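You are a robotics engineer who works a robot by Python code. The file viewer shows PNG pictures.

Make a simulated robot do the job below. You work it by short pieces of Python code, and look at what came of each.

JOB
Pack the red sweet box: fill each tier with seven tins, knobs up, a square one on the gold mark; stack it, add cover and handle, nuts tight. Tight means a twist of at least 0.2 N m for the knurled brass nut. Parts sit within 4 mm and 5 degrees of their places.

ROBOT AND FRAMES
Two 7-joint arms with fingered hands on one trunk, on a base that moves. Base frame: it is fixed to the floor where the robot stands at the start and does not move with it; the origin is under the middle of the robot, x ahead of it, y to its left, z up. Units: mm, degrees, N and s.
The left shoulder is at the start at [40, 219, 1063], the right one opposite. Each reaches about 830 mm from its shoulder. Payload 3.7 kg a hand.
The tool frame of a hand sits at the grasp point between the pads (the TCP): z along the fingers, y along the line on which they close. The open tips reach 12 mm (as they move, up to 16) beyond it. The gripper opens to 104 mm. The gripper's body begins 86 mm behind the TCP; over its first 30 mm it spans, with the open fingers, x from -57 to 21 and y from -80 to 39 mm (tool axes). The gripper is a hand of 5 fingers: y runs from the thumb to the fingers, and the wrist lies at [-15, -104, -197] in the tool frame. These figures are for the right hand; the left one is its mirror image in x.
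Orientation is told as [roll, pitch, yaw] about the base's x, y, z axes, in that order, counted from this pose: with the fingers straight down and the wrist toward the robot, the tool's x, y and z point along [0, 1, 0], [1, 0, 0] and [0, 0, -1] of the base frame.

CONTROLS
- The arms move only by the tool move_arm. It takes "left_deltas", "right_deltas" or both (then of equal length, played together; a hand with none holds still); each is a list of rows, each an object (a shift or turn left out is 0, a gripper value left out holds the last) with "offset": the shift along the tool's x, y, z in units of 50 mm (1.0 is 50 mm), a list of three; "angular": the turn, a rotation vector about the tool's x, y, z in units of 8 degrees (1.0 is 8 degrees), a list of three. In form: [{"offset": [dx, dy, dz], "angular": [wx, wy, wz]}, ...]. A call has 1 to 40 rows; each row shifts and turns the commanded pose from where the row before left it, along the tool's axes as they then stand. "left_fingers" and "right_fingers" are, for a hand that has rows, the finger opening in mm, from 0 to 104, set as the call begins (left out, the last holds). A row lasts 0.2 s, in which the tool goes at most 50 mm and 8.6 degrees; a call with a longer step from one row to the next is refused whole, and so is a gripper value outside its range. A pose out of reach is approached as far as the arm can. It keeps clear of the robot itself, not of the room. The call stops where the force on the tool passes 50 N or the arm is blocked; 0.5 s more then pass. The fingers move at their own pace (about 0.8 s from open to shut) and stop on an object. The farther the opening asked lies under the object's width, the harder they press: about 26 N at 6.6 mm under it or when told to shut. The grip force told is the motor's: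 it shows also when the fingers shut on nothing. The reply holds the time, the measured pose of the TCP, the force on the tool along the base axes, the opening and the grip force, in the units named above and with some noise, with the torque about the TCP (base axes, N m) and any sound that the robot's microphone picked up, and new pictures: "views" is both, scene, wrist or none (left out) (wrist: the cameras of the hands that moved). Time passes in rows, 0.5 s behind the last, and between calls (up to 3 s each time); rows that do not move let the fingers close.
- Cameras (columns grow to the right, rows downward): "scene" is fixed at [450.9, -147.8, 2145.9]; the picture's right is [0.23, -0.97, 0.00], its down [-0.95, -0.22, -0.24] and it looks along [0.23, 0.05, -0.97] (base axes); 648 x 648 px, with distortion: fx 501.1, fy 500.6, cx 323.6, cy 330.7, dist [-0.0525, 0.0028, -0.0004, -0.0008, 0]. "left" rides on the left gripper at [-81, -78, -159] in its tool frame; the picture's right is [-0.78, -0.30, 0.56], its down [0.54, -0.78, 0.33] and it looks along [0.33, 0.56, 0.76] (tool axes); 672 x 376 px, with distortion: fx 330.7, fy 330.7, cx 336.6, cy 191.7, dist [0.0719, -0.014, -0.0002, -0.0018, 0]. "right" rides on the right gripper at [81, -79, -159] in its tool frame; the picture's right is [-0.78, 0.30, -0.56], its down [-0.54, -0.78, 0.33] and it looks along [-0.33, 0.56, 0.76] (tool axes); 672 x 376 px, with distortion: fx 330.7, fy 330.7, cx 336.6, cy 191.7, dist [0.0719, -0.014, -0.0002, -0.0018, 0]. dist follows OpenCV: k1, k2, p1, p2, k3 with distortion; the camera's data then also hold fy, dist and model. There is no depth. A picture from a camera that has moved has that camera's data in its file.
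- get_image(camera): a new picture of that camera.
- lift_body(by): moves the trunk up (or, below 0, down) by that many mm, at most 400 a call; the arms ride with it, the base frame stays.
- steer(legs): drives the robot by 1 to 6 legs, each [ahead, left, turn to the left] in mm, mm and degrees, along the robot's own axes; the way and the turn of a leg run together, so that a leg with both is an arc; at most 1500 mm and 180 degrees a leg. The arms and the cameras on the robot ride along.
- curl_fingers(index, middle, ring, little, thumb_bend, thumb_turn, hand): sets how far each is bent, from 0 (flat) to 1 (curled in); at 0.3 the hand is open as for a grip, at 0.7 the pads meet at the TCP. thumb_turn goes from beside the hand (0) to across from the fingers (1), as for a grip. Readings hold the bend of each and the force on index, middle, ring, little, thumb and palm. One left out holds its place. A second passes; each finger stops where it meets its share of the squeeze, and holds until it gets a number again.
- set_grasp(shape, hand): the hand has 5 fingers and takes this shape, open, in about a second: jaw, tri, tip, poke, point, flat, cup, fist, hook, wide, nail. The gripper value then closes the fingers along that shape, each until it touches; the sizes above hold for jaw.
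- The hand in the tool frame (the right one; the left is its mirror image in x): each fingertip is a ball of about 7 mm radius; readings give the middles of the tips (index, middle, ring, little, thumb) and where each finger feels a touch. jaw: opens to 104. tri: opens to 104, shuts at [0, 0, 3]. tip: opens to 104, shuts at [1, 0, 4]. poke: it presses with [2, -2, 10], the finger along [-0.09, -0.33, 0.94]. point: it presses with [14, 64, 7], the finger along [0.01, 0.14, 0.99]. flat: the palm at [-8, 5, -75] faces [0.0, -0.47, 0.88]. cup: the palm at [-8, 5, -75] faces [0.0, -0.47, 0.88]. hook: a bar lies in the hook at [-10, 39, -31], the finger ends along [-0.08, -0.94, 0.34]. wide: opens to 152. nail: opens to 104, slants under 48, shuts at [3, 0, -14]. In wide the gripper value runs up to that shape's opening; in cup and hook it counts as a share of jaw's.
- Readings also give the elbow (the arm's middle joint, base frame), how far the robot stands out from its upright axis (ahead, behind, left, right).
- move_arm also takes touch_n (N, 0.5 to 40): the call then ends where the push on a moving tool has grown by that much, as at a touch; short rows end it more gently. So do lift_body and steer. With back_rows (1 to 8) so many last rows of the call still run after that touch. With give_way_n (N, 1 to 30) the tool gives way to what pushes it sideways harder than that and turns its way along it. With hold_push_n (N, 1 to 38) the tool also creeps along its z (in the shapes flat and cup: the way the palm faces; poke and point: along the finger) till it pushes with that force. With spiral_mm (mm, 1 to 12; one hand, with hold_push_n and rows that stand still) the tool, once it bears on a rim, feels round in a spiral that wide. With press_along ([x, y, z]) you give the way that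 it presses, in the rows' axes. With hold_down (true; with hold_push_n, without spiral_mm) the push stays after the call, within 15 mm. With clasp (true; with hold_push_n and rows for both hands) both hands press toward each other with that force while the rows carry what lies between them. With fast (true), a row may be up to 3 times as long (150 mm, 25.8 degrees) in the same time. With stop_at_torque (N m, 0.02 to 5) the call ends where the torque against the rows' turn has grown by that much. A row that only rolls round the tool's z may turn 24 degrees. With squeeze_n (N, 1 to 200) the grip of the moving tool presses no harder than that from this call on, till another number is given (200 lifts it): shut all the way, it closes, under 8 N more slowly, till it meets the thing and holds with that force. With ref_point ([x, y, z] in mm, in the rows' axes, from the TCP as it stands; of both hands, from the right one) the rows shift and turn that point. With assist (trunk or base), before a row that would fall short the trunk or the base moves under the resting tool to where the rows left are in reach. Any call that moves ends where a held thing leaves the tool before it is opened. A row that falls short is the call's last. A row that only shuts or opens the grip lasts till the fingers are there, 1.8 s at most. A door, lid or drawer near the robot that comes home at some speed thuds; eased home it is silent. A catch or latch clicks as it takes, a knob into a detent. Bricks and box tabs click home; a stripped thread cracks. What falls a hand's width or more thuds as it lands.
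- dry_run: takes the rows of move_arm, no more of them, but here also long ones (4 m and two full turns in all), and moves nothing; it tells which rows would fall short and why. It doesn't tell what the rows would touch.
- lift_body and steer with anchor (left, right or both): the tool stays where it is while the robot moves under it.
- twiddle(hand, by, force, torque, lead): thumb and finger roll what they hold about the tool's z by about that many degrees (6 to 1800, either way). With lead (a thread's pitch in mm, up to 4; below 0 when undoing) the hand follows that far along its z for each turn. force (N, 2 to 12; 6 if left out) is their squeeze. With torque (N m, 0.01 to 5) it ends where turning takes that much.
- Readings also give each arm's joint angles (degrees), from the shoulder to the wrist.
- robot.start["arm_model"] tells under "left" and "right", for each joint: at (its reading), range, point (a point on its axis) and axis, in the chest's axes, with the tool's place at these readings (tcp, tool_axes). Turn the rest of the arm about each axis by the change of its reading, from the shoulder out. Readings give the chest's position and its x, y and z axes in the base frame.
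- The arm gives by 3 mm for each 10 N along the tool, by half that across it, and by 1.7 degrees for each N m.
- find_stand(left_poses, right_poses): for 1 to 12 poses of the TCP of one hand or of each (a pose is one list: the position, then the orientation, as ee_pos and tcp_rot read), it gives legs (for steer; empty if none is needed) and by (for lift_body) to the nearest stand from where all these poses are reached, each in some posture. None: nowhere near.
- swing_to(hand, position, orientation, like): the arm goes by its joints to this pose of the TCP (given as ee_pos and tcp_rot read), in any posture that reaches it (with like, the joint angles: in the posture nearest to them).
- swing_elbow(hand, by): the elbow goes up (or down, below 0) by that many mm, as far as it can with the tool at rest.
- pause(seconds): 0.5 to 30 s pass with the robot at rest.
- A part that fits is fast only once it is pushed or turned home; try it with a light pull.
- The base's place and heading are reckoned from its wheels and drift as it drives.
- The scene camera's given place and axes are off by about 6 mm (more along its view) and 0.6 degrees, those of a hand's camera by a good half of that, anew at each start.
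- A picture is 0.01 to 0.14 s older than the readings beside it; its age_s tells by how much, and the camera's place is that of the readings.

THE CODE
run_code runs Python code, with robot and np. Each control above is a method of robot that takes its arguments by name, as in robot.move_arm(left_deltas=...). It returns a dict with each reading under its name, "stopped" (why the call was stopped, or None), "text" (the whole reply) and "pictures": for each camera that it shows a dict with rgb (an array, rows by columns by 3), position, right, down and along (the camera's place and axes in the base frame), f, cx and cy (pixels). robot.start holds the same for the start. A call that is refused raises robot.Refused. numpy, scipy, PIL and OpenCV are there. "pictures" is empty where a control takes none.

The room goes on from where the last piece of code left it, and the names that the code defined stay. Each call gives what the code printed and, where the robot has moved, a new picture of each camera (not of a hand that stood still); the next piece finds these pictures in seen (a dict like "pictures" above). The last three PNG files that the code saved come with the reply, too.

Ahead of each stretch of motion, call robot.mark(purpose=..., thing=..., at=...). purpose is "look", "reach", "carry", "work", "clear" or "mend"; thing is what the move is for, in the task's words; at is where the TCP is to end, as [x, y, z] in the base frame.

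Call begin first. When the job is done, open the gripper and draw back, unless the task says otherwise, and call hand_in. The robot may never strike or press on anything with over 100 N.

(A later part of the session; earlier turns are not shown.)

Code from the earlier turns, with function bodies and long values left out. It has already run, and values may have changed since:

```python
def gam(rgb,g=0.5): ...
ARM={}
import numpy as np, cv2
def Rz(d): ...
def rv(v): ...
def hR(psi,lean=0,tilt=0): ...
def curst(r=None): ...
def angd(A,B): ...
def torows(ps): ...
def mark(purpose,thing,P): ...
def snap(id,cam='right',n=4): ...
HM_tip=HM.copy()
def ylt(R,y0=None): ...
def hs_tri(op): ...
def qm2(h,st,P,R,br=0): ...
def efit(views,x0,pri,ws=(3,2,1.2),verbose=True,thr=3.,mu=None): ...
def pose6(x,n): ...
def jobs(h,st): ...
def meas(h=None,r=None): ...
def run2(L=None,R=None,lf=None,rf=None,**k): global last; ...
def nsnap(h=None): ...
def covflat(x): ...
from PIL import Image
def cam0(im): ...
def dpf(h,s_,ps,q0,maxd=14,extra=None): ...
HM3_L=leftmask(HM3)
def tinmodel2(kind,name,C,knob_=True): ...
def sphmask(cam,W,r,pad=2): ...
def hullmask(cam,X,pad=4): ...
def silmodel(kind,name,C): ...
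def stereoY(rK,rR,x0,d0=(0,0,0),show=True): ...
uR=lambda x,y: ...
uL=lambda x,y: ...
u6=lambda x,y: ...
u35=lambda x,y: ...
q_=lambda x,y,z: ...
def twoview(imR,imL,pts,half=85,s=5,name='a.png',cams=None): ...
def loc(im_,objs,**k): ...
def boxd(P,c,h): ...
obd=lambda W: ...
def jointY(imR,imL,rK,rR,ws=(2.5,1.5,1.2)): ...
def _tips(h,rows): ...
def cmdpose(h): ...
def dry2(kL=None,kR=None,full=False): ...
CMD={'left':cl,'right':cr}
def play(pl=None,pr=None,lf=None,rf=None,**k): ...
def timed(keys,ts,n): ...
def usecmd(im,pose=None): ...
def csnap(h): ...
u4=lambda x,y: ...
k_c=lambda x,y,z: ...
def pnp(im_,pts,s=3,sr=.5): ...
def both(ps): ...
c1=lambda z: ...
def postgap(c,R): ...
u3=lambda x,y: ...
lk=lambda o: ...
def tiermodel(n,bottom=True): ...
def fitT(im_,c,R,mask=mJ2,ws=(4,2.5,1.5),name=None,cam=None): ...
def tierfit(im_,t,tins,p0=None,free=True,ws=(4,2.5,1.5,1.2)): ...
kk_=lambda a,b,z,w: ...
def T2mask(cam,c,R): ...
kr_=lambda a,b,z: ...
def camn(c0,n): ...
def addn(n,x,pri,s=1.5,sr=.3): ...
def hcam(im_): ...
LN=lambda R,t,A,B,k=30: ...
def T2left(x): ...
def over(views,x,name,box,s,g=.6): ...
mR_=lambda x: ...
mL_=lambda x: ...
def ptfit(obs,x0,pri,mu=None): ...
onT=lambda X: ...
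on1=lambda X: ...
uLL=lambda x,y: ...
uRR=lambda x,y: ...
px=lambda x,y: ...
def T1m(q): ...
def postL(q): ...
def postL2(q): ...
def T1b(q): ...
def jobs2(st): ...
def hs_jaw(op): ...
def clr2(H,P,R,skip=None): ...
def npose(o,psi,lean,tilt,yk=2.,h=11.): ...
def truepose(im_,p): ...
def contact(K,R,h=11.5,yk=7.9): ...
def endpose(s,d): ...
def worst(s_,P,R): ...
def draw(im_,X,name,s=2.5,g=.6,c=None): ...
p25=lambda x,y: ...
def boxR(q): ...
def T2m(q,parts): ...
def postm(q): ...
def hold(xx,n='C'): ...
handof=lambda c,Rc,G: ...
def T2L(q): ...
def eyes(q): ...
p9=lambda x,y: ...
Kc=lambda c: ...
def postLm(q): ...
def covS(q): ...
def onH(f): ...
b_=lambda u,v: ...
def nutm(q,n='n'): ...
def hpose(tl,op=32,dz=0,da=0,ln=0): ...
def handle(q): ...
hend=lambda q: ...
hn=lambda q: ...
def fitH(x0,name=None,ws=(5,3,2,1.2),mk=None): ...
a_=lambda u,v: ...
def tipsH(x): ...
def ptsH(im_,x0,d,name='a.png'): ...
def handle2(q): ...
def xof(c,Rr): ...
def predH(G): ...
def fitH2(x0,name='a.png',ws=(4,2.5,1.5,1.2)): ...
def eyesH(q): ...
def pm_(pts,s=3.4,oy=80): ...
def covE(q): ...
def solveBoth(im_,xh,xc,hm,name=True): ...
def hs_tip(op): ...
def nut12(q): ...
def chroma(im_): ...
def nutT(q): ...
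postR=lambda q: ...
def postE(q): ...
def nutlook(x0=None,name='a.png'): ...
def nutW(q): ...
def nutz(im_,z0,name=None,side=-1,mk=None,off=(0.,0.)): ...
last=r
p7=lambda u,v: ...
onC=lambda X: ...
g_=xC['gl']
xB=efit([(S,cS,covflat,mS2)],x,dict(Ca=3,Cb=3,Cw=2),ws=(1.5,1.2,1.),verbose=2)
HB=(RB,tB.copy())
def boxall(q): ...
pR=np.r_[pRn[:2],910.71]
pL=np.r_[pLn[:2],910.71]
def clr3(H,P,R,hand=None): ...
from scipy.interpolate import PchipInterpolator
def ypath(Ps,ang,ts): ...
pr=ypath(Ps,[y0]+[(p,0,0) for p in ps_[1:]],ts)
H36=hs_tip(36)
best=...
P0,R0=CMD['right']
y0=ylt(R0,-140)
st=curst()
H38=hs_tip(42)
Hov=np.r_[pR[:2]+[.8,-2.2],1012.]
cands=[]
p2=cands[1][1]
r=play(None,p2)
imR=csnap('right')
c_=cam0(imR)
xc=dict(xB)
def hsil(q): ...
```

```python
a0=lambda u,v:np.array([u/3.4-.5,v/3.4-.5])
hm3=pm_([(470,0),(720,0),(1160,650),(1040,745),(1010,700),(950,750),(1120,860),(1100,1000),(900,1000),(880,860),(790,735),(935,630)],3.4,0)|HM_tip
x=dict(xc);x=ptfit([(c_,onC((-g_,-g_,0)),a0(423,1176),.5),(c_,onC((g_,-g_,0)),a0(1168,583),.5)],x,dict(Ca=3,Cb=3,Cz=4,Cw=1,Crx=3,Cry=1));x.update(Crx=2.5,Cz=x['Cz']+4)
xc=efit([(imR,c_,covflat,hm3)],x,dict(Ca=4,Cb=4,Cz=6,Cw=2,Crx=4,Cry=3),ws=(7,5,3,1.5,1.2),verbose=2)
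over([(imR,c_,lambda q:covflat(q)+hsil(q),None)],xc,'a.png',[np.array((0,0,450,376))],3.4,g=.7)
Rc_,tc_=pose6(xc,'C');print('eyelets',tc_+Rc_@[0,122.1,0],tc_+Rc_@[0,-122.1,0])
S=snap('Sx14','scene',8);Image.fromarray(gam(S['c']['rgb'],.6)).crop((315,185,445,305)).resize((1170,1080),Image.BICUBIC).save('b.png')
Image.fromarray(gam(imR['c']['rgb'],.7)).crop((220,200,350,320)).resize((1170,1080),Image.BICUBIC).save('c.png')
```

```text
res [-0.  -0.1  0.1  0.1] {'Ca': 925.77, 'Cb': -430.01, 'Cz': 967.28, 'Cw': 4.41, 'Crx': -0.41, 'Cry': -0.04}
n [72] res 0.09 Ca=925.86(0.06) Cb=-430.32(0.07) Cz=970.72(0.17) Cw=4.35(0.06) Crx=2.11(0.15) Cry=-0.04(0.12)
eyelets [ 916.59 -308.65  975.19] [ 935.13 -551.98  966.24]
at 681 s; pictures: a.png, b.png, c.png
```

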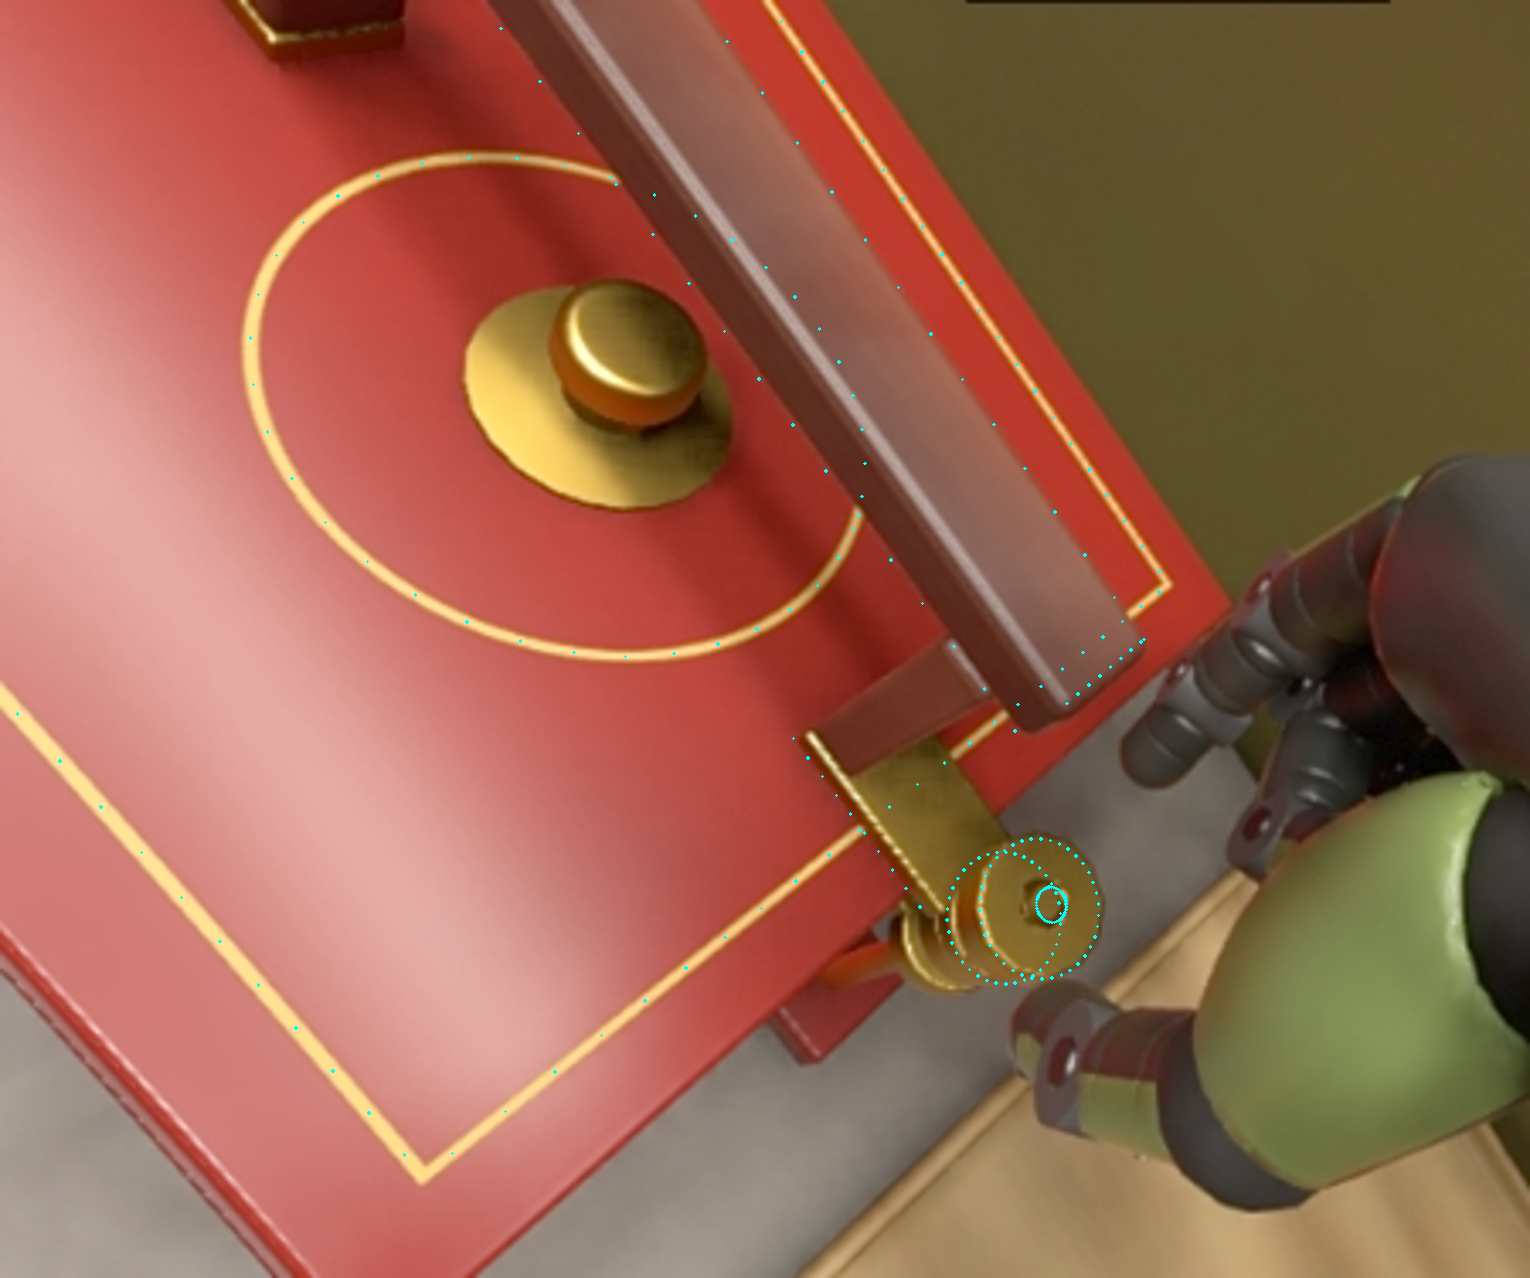

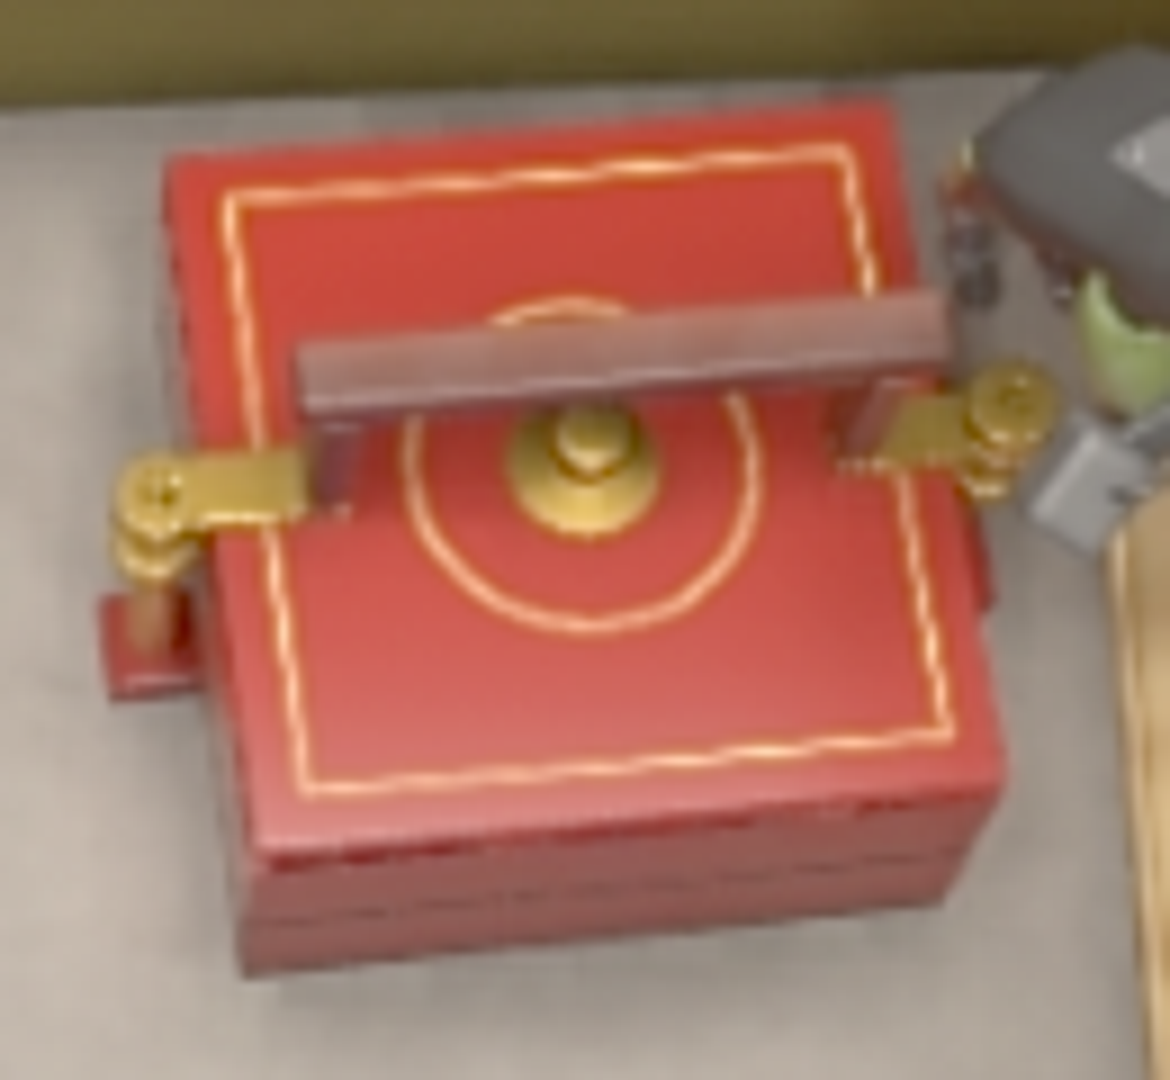

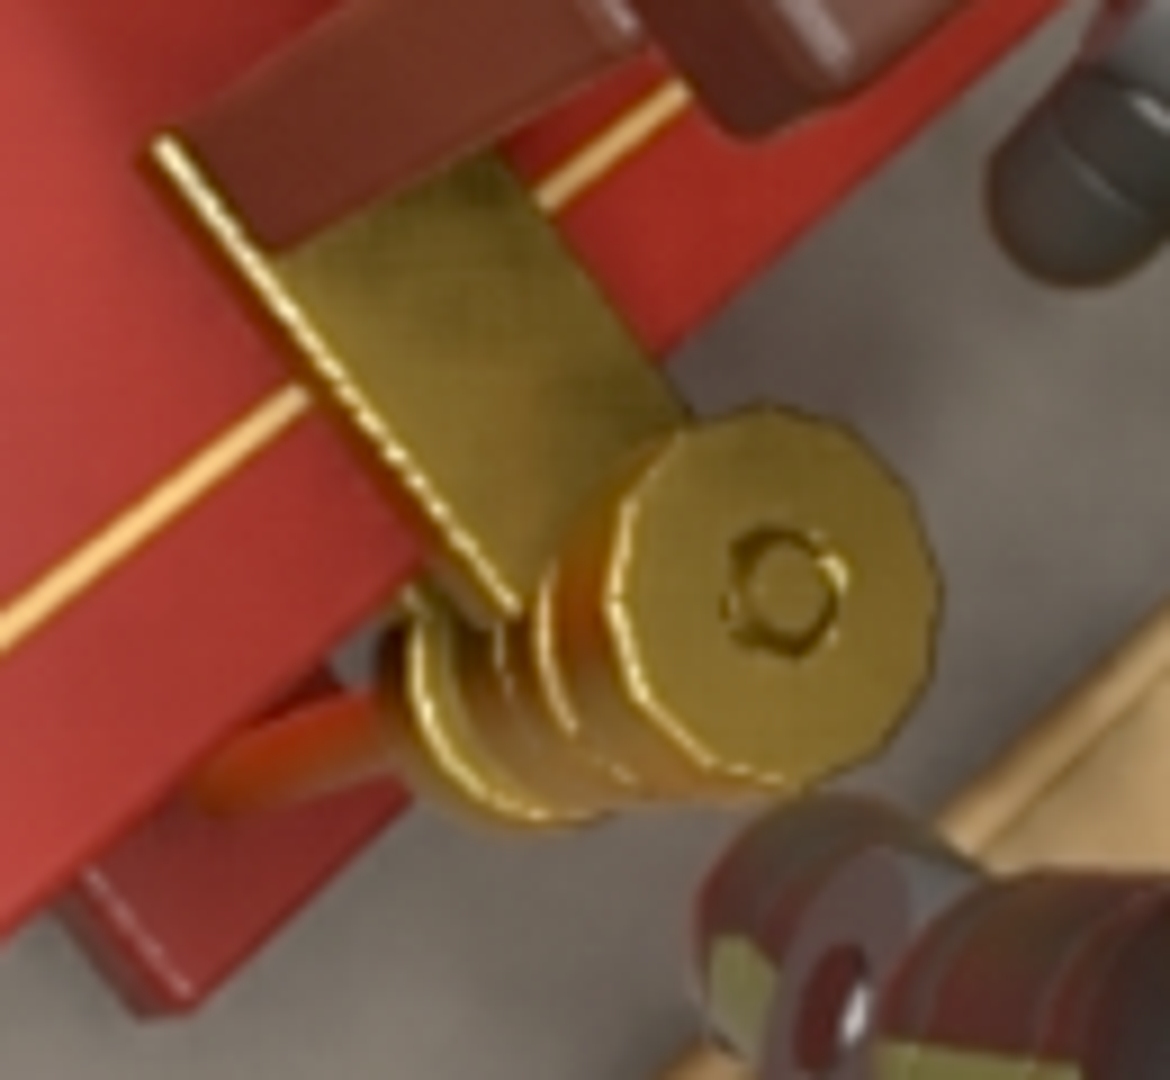

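```python
import inspect
im=csnap('right');print(im['id'])
Image.fromarray(gam(im['c']['rgb'],.7)).resize((1344,752),Image.BICUBIC).save('a.png')
sc=snap('S_now','scene',4)
Image.fromarray(gam(sc['c']['rgb'],.7)).save('b.png')
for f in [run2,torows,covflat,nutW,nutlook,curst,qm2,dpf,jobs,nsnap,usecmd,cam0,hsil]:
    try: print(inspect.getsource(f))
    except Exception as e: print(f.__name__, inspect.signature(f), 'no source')
print(last['text'])
print(CMD['right'][0], xc, pL,pR,HB)
```

```text
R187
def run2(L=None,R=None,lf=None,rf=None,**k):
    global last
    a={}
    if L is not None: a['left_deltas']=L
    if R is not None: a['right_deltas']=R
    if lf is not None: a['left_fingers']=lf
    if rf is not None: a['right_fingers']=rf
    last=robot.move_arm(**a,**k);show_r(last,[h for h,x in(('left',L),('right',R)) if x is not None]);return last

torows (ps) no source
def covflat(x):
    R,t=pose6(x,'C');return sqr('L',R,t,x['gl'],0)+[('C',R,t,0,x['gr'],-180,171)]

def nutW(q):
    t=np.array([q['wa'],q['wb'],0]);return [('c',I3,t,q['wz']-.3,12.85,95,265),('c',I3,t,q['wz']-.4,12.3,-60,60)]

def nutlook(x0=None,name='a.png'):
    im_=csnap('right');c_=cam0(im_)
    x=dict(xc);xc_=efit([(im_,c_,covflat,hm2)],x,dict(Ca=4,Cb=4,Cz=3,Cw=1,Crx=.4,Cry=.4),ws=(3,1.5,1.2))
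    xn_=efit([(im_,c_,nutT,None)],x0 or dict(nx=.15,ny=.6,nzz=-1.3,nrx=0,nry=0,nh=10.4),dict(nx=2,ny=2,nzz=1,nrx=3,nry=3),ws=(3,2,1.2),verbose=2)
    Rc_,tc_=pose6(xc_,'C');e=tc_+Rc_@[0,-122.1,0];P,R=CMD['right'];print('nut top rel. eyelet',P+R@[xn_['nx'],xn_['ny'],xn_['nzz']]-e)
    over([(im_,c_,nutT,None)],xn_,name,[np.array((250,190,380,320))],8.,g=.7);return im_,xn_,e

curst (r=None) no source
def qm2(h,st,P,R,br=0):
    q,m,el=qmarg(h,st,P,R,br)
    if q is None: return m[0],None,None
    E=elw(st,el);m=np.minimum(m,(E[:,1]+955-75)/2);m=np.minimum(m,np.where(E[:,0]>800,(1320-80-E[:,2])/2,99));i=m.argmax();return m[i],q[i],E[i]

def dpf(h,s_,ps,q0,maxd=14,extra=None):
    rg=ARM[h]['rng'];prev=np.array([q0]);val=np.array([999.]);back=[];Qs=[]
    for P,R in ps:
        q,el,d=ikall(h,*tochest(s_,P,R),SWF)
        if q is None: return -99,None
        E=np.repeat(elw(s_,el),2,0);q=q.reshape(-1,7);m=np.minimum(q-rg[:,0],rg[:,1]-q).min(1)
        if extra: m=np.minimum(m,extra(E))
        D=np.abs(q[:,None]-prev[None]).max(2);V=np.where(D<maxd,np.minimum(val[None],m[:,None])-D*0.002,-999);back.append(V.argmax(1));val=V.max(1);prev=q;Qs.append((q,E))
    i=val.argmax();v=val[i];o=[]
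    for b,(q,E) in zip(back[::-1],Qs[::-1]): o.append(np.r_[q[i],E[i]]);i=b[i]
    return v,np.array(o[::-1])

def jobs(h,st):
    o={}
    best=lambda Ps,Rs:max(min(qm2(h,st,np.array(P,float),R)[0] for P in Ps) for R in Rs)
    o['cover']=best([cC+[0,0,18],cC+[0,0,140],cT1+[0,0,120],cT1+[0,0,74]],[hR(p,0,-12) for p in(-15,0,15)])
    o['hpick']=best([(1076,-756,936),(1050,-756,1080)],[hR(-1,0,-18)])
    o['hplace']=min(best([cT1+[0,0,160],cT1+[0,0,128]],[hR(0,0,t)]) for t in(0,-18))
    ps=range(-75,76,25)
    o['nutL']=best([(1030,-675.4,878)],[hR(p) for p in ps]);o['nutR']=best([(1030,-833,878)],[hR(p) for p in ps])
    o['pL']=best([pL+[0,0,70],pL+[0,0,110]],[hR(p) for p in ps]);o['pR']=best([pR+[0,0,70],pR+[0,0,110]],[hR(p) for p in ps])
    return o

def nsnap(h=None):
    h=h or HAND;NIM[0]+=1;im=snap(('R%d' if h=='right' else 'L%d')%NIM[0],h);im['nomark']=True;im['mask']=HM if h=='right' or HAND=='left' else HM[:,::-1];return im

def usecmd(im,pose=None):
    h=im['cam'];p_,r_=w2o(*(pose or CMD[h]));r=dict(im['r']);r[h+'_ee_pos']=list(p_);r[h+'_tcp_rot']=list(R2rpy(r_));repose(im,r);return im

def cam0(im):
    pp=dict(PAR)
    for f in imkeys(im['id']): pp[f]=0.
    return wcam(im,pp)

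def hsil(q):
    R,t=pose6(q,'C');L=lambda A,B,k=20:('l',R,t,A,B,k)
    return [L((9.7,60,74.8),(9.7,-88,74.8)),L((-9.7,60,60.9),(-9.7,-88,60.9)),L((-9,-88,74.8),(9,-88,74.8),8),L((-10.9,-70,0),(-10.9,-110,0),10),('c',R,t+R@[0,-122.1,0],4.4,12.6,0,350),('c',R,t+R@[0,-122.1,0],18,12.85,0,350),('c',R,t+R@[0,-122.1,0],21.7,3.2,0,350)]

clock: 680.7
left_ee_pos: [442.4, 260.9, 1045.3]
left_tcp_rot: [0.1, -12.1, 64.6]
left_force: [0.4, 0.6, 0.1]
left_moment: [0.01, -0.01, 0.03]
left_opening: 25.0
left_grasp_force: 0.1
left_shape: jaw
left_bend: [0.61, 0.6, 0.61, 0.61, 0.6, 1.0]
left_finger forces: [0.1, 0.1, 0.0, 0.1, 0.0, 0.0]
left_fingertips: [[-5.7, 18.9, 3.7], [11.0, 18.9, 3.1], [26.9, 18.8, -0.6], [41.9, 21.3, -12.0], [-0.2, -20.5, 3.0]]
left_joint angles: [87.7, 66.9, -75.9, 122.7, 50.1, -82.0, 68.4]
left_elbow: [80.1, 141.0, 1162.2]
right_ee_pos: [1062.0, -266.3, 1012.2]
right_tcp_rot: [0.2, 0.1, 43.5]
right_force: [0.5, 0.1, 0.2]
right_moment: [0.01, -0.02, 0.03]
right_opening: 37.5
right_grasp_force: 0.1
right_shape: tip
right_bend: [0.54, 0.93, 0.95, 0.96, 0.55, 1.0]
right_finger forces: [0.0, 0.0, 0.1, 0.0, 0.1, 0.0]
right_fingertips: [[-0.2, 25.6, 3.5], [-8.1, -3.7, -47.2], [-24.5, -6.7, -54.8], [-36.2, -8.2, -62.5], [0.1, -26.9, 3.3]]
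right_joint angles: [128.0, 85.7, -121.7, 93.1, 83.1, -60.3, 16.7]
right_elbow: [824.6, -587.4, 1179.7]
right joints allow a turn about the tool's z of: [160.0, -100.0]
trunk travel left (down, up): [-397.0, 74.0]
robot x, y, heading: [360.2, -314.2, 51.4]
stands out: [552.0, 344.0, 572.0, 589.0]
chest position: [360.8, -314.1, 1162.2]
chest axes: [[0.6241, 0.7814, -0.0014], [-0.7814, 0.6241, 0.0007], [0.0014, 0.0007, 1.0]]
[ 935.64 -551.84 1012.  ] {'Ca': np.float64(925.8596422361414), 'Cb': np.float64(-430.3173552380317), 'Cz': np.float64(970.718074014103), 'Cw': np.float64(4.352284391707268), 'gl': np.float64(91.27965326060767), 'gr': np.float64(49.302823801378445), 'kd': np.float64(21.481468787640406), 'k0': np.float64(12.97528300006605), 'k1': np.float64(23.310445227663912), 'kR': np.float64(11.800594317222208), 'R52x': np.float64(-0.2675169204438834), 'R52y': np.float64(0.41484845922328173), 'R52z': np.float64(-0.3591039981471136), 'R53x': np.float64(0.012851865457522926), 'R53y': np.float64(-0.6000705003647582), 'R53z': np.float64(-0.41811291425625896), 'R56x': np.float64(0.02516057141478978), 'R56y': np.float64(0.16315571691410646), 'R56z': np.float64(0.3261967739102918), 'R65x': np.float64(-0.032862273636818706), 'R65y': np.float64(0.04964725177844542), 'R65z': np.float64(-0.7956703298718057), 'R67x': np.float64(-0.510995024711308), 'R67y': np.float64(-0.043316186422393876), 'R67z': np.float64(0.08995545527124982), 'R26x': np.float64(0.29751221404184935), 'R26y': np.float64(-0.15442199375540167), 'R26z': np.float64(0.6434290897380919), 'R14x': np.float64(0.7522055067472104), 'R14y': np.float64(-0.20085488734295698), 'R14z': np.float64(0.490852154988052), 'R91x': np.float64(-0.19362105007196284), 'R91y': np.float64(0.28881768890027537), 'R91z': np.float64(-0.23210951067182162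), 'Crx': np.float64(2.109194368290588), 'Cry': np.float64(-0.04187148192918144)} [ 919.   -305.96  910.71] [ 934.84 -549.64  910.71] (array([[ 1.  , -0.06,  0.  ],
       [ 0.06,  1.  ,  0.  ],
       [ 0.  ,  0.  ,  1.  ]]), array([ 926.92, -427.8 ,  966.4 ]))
at 681 s; pictures: a.png, b.png
```

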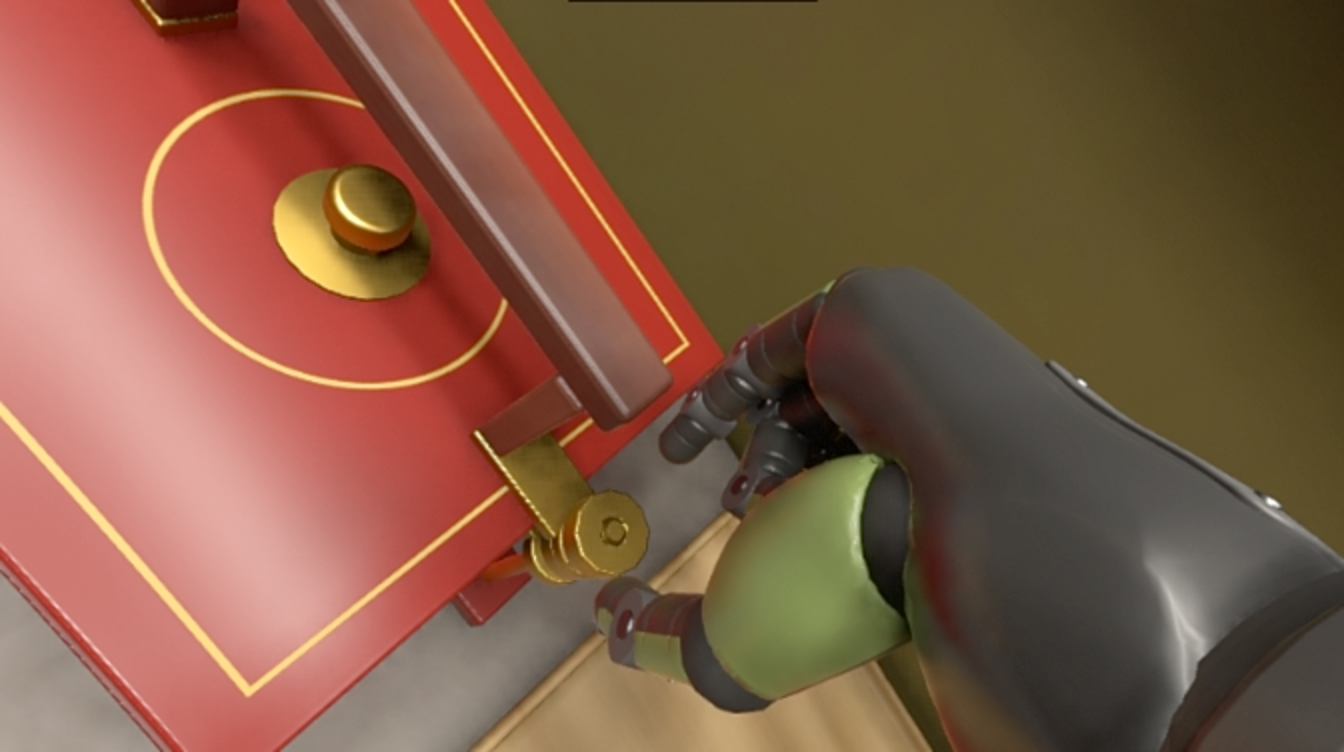

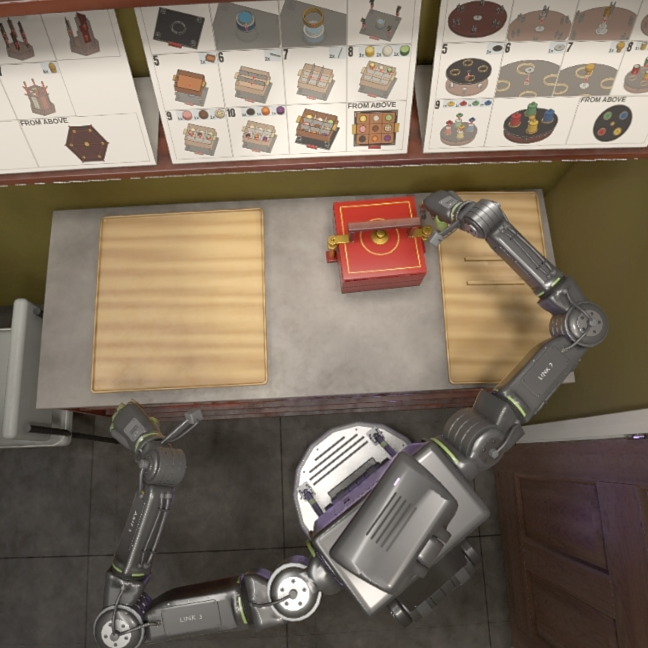

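```python
c_=cam0(im)
xc2=efit([(im,c_,covflat,hm3)],dict(xc),dict(Ca=4,Cb=4,Cz=3,Cw=1,Crx=2,Cry=1),ws=(3,1.5,1.2))
Rc_,tc_=pose6(xc2,'C');print(tc_+Rc_@[0,-122.1,0],tc_+Rc_@[0,122.1,0])
e=tc_+Rc_@[0,-122.1,0]
for z0 in (17.5,18.5,19.5):
    x=efit([(im,c_,nutW,None)],dict(wa=e[0],wb=e[1],wz=e[2]+z0),dict(wa=3,wb=3,wz=.02),ws=(3,2,1.2),verbose=2)
over([(im,c_,nutW,None)],x,'a.png',[np.array((240,200,370,330))],8.,g=.7)
st=curst();print(st)
for psi in range(-60,76,10):
    print(psi,clr3(hs_tip(38),np.array([934.8,-549.6,983.]),hR(psi)),clr3(hs_tri(38),np.array([934.8,-549.6,983.]),hR(psi)),np.round(worst(st,[935,-552,984],hR(psi)),1))
```

```text
n [72] res 0.09 Ca=925.86(0.06) Cb=-430.32(0.07) Cz=970.72(0.17) Cw=4.35(0.06) Crx=2.11(0.15) Cry=-0.04(0.11)
[ 935.13 -551.98  966.24] [ 916.6  -308.65  975.19]
n [26] res 0.30 wa=935.13(0.11) wb=-552.11(0.11) wz=983.74(0.02)
n [26] res 0.30 wa=934.62(0.11) wb=-551.91(0.11) wz=984.74(0.02)
n [31] res 0.29 wa=935.71(0.10) wb=-552.37(0.12) wz=985.74(0.02)
[np.float64(247.8943774263755), np.float64(-406.55610187886197), np.float64(35.61448427619534), np.float64(1162.2)]
-60 {'post': 5.1, 'room': 95.4, 'box': 6.6, 'handle': -6.3} {'post': 15.1, 'room': 95.4, 'box': 6.6, 'handle': -6.3} [  18.9 -703. ]
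-50 {'post': 5.1, 'room': 98.0, 'box': 6.6, 'handle': 0.4} {'post': 15.1, 'room': 98.0, 'box': 6.6, 'handle': 0.4} [  21.4 -719.2]
-40 {'post': 5.1, 'room': 100.9, 'box': 6.6, 'handle': 5.8} {'post': 15.1, 'room': 100.9, 'box': 6.6, 'handle': 5.8} [  25.2 -735. ]
-30 {'post': 5.1, 'room': 103.6, 'box': 6.6, 'handle': 11.2} {'post': 15.1, 'room': 103.6, 'box': 6.6, 'handle': 11.2} [  28.3 -750. ]
-20 {'post': 5.1, 'room': 105.6, 'box': 7.1, 'handle': 16.9} {'post': 15.1, 'room': 105.6, 'box': 7.1, 'handle': 16.9} [  32.7 -763.7]
-10 {'post': 5.1, 'room': 106.4, 'box': 8.7, 'handle': 22.5} {'post': 15.0, 'room': 106.4, 'box': 8.7, 'handle': 22.5} [  38.7 -775.6]
0 {'post': 5.1, 'room': 106.0, 'box': 11.4, 'handle': 21.8} {'post': 15.0, 'room': 106.0, 'box': 7.3, 'handle': 21.1} [  43.7 -785.3]
10 {'post': 5.1, 'room': 104.4, 'box': 9.3, 'handle': 17.3} {'post': 15.0, 'room': 104.4, 'box': 5.8, 'handle': 16.5} [  45.2 -792.4]
20 {'post': 5.1, 'room': 101.9, 'box': 6.9, 'handle': 12.9} {'post': 15.0, 'room': 101.9, 'box': 5.6, 'handle': 11.9} [  47.5 -796.7]
30 {'post': 5.1, 'room': 99.0, 'box': 5.7, 'handle': 8.2} {'post': 15.0, 'room': 99.0, 'box': 5.6, 'handle': 6.3} [  50.6 -798.2]
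40 {'post': 5.1, 'room': 96.3, 'box': 5.6, 'handle': 2.6} {'post': 15.0, 'room': 96.3, 'box': 5.6, 'handle': 0.6} [  54.6 -796.7]
50 {'post': 5.1, 'room': 94.4, 'box': 5.6, 'handle': -3.0} {'post': 15.0, 'room': 94.4, 'box': 5.6, 'handle': -5.0} [  55.5 -792.2]
60 {'post': 5.1, 'room': 94.0, 'box': 5.6, 'handle': -7.9} {'post': 15.0, 'room': 94.0, 'box': 5.6, 'handle': -9.1} [  52.2 -784.7]
70 {'post': 5.1, 'room': 94.0, 'box': 5.6, 'handle': -10.4} {'post': 15.0, 'room': 94.0, 'box': 5.6, 'handle': -10.4} [  47.2 -774. ]
at 681 s; pictures: a.png
```

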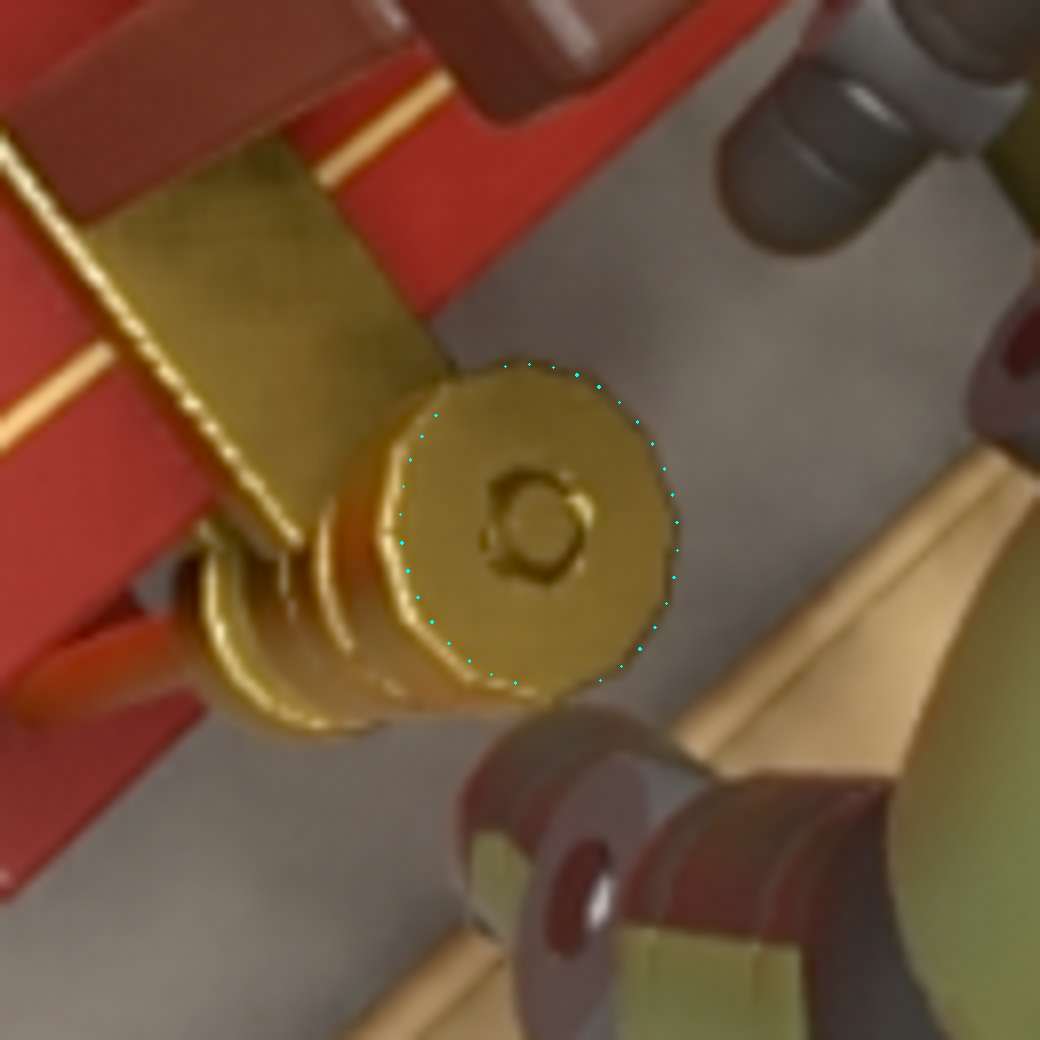

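```python
NR=np.array([935.0,-552.0,983.3])
P0,R0=CMD['right'];print(ylt(R0))
ps=ypath([P0,NR+[0,0,12],NR],[(28,0,0),(-14,0,0),(-28,0,0)],[0,6,10])
print([min(clr3(hs_tip(38),P+[-.8,2.2,-.8],R).values()) for P,R in ps])
d=dry2(None,ps);print(d);assert d.startswith('every row')
mark('mend','brass nut',NR)
r=play(pr=ps,touch_n=4)
```

```text
[28.  0.  0.]
[16.2, 17.4, 18.5, 16.9, 15.4, 14.4, 14.0, 12.3, 8.8, 6.0, 4.9]
every row is in reach
Traceback (most recent call last):
  File "code338", line 8, in <module>
    r=play(pr=ps,touch_n=4)
  File "code226", line 4, in play
    r=run2(L=torows(pl) if pl else None,R=torows(pr) if pr else None,lf=lf,rf=rf,**k)
  File "code152", line 17, in run2
    last=robot.move_arm(**a,**k);show_r(last,[h for h,x in(('left',L),('right',R)) if x is not None]);return last
Refused: row 3 steps farther than a row can; nothing moved
at 681 s; pictures: scene
```

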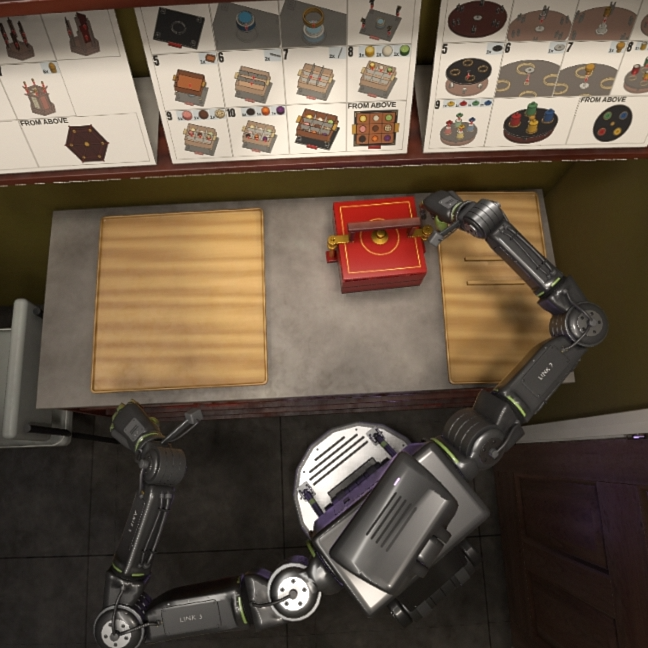

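```python
ps=ypath([P0,NR+[0,0,12],NR],[(28,0,0),(-16,0,0),(-28,0,0)],[0,8,12])
print(max(np.linalg.norm(r_['angular'])*8 for r_ in torows(ps)))
d=dry2(None,ps);print(d);assert d.startswith('every row')
r=play(pr=ps,touch_n=4)
```

```text
7.431962025316456
every row is in reach
R t=683.4 P [ 933.93 -552.2   983.5 ] ylt [-27.97  -0.1    0.2 ] F [-0.4, -0.2, -0.4] M [-0.02, 0.0, -0.02] open 37.5 grip 0.0 [0.0, 0.1, 0.0, 0.0, 0.0, 0.0] q [119, 74, -121, 98, 60, -83, 88] elb [ 660. -749. 1203.]
    right meas-cmd [-1.07 -0.2   0.2 ] cmd-goal [0. 0. 0.]
at 683 s; pictures: scene, right
```

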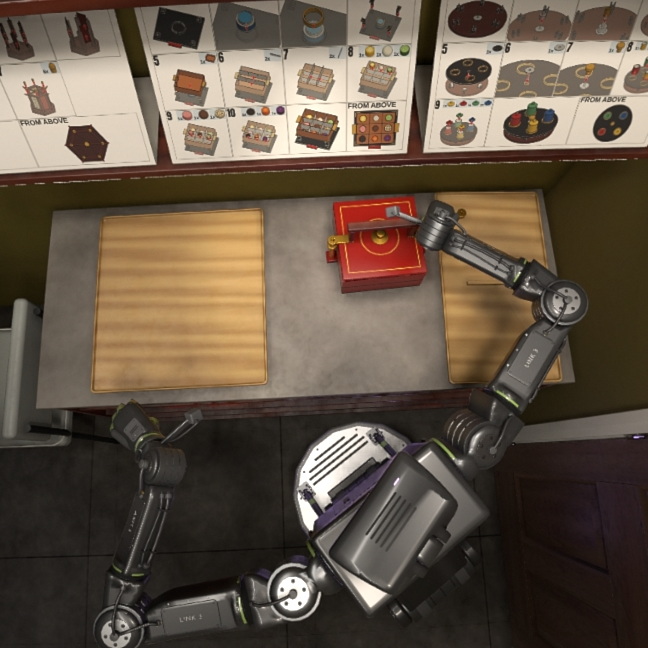

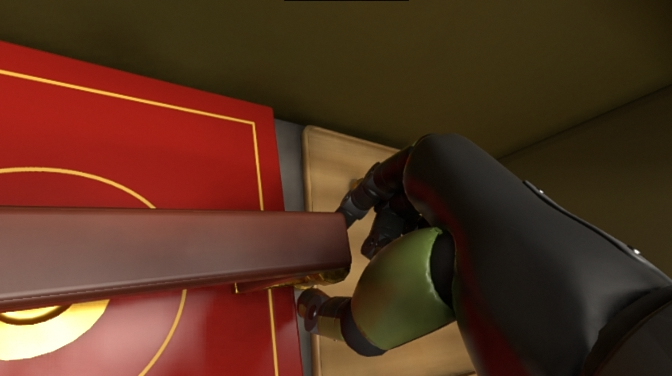

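```python
ps=[CMD['right']]*4
r=play(pr=ps,rf=0,squeeze_n=10)
print(r['right_fingertips'][0],r['right_fingertips'][4],r['right_force'])
```

```text
R t=685.3 P [ 934.03 -552.23  983.3 ] ylt [-27.77  -0.1    0.1 ] F [0.41, 0.03, 0.02] M [-0.01, -0.04, 0.03] open 20.2 grip 9.9 [9.2, 0.0, 0.0, 0.0, 8.8, 0.0] q [119, 74, -121, 98, 60, -83, 88] elb [ 660. -749. 1203.]
    right meas-cmd [-0.97 -0.23  0.  ] cmd-goal [0. 0. 0.]
[-0.4, 15.0, 4.0] [-1.1, -20.0, 3.6] [-0.1, -0.3, 0.3]
at 685 s; pictures: scene, right
```

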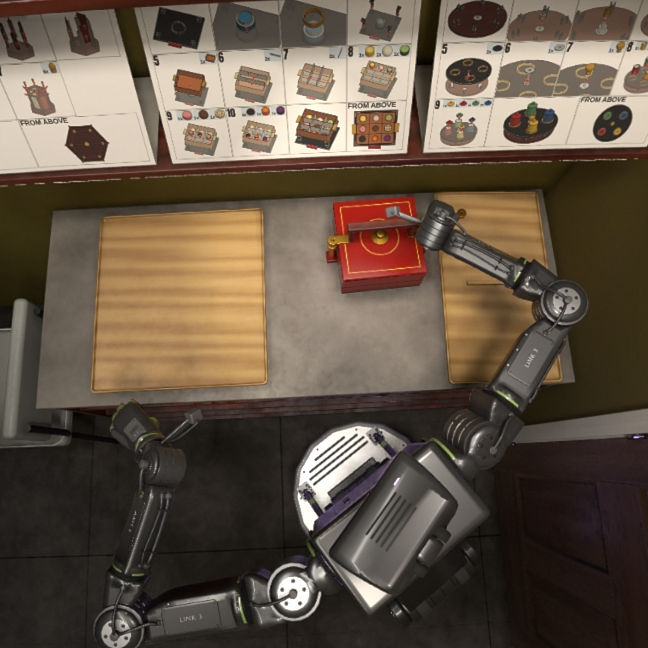

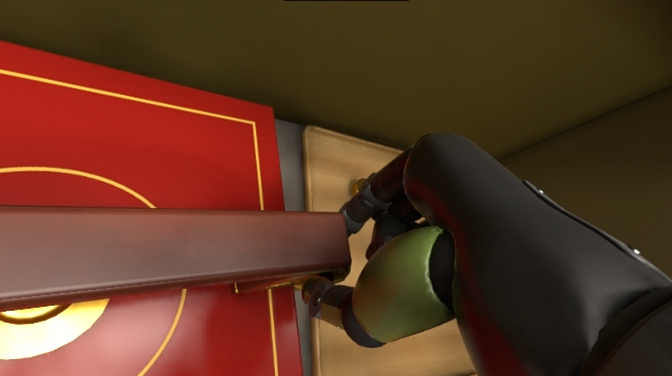

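```python
print('\n'.join(l for l in last['text'].split('\n') if l.startswith('right')))
```

```text
right_ee_pos: [1060.7, -267.8, 983.3]
right_tcp_rot: [-0.1, 0.1, -12.0]
right_force: [-0.1, -0.3, 0.3]
right_mean force: [0.41, 0.03, 0.02]
right_moment: [-0.01, -0.04, 0.03]
right_opening: 20.2
right_grasp_force: 9.9
right_shape: tip
right_bend: [0.63, 0.98, 1.0, 1.0, 0.61, 1.0]
right_finger forces: [9.2, 0.0, 0.0, 0.0, 8.8, 0.0]
right_fingertips: [[-0.4, 15.0, 4.0], [-7.7, -3.1, -55.6], [-25.1, -7.8, -62.9], [-36.1, -8.4, -68.2], [-1.1, -20.0, 3.6]]
right_touch: [[-0.7, 10.7, 4.4], -, -, -, [0.6, -13.7, 3.0]]
right_joint angles: [118.7, 74.1, -121.3, 97.7, 60.0, -83.2, 88.4]
right_elbow: [850.8, -531.3, 1203.2]
right joints allow a turn about the tool's z of: [110.0, -160.0]
at 685 s; pictures: none, as the robot has not moved
```

```python
def turnpath(h,ax,by,n,dz=0.):
    P,R=CMD[h];u=np.linspace(0,1,n+1);u=.5*u+.5*(1-np.cos(np.pi*u))/2
    return [(ax+Rz(by*f)@(P-ax)+[0,0,dz*f],Rz(by*f)@R) for f in u]
P,R=CMD['right'];ax=P+R@[.5,-1.8,0];print(ax)
ps=turnpath('right',ax,58,10,dz=.2)
d=dry2(None,ps);print(d);assert d.startswith('every row')
r=play(pr=ps,stop_at_torque=.35)
print('\n'.join(l for l in last['text'].split('\n') if l.startswith('right_') and any(k in l for k in('touch','tips','moment','force'))))
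im=csnap('right');c_=cam0(im)
xc2=efit([(im,c_,covflat,hm3)],dict(xc),dict(Ca=4,Cb=4,Cz=3,Cw=1,Crx=2,Cry=1),ws=(3,1.5,1.2))
Rc_,tc_=pose6(xc2,'C');print(tc_+Rc_@[0,-122.1,0],tc_+Rc_@[0,122.1,0])
```

```text
[ 933.65 -550.71  983.3 ]
every row is in reach
R t=687.6 P [ 934.75 -550.77  983.8 ] ylt [29.73 -0.1  -0.  ] F [0.0, -0.8, 0.8] M [0.0, 0.02, -0.1] open 19.5 grip 10.1 [9.5, 0.0, 0.0, 0.1, 10.5, 0.0] q [117, 86, -115, 93, 83, -56, 15] elb [ 622. -797. 1170.]
    right meas-cmd [-0.7  -0.53  0.3 ] cmd-goal [0. 0. 0.]
right_force: [0.0, -0.8, 0.8]
right_moment: [0.0, 0.02, -0.1]
right_grasp_force: 10.1
right_finger forces: [9.5, 0.0, 0.0, 0.1, 10.5, 0.0]
right_fingertips: [[-0.4, 15.0, 4.0], [-7.3, -3.2, -58.2], [-25.0, -4.1, -64.6], [-36.7, -5.0, -71.9], [1.9, -19.1, 2.8]]
right_touch: [[0.7, 11.1, 3.9], -, -, -, [1.9, -14.1, 3.5]]
n [59] res 0.25 Ca=924.77(0.06) Cb=-429.40(0.08) Cz=968.76(0.16) Cw=4.58(0.08) Crx=0.93(0.15) Cry=-0.02(0.11)
[ 934.52 -551.1   966.79] [ 915.02 -307.71  970.74]
at 688 s; pictures: scene, right
```

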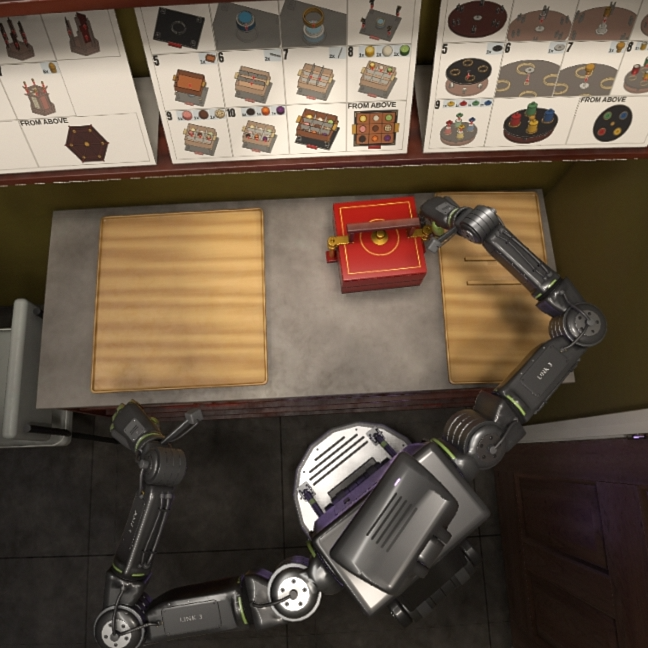

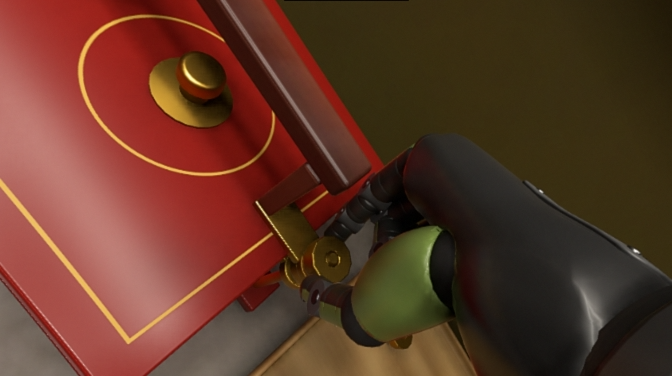

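```python
def rd(h='right'):
    print('; '.join(l for l in last['text'].split('\n') if l.startswith(h+'_') and any(k in l for k in('touch','moment','_force','mean'))),np.array(last[h+'_fingertips'])[[0,1,4]].tolist())
def covlook(h='right',mk=None,x0=None):
    im_=csnap(h);x=efit([(im_,cam0(im_),covflat,mk if mk is not None else (hm3 if h=='right' else HM3_L))],dict(x0 or xc2),dict(Ca=4,Cb=4,Cz=3,Cw=1,Crx=2,Cry=1),ws=(3,1.5,1.2))
    Rc_,tc_=pose6(x,'C');print(' eyelets R',tc_+Rc_@[0,-122.1,0],'L',tc_+Rc_@[0,122.1,0]);return im_,x
ax=np.array([933.8,-550.6,983.5])
ps=[CMD['right']]+turnpath('right',ax,-56,8)
r=play(pr=ps,rf=36)
ps=[CMD['right']]+turnpath('right',ax,56,10,dz=.2)
r=play(pr=ps,rf=0,squeeze_n=10,stop_at_torque=.35);rd()
im,xc2=covlook()
```

```text
R t=690.5 P [ 934.6  -550.94  983.8 ] ylt [-25.97   0.1    0.1 ] F [-0.7, 0.3, -0.4] M [-0.01, 0.0, -0.02] open 34.9 grip 0.0 [0.0, 0.0, 0.0, 0.0, 0.1, 0.0] q [118, 75, -120, 98, 59, -82, 87] elb [ 659. -755. 1200.]
    right meas-cmd [-0.41  0.84  0.3 ] cmd-goal [0. 0. 0.]
R t=693.9 P [ 935.42 -551.38  983.6 ] ylt [29.83 -0.3  -0.1 ] F [0.3, -1.5, -1.0] M [0.0, 0.0, -0.08] open 17.9 grip 10.2 [9.2, 0.0, 0.0, 0.0, 10.9, 0.0] q [116, 86, -114, 93, 82, -56, 15] elb [ 619. -796. 1173.]
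    right meas-cmd [-0.04 -1.13 -0.1 ] cmd-goal [0. 0. 0.]
right_force: [0.3, -1.5, -1.0]; right_moment: [0.0, 0.0, -0.08]; right_grasp_force: 10.2; right_touch: [[1.3, 10.5, 4.0], -, -, -, [0.7, -14.1, 2.7]] [[1.2, 15.1, 3.8], [-8.4, -1.8, -57.3], [0.9, -19.0, 3.0]]
n [60] res 0.15 Ca=924.97(0.06) Cb=-429.46(0.08) Cz=967.69(0.16) Cw=4.21(0.06) Crx=0.11(0.14) Cry=0.17(0.10)
 eyelets R [ 933.94 -551.23  967.43] L [ 916.   -307.69  967.94]
at 694 s; pictures: scene
```

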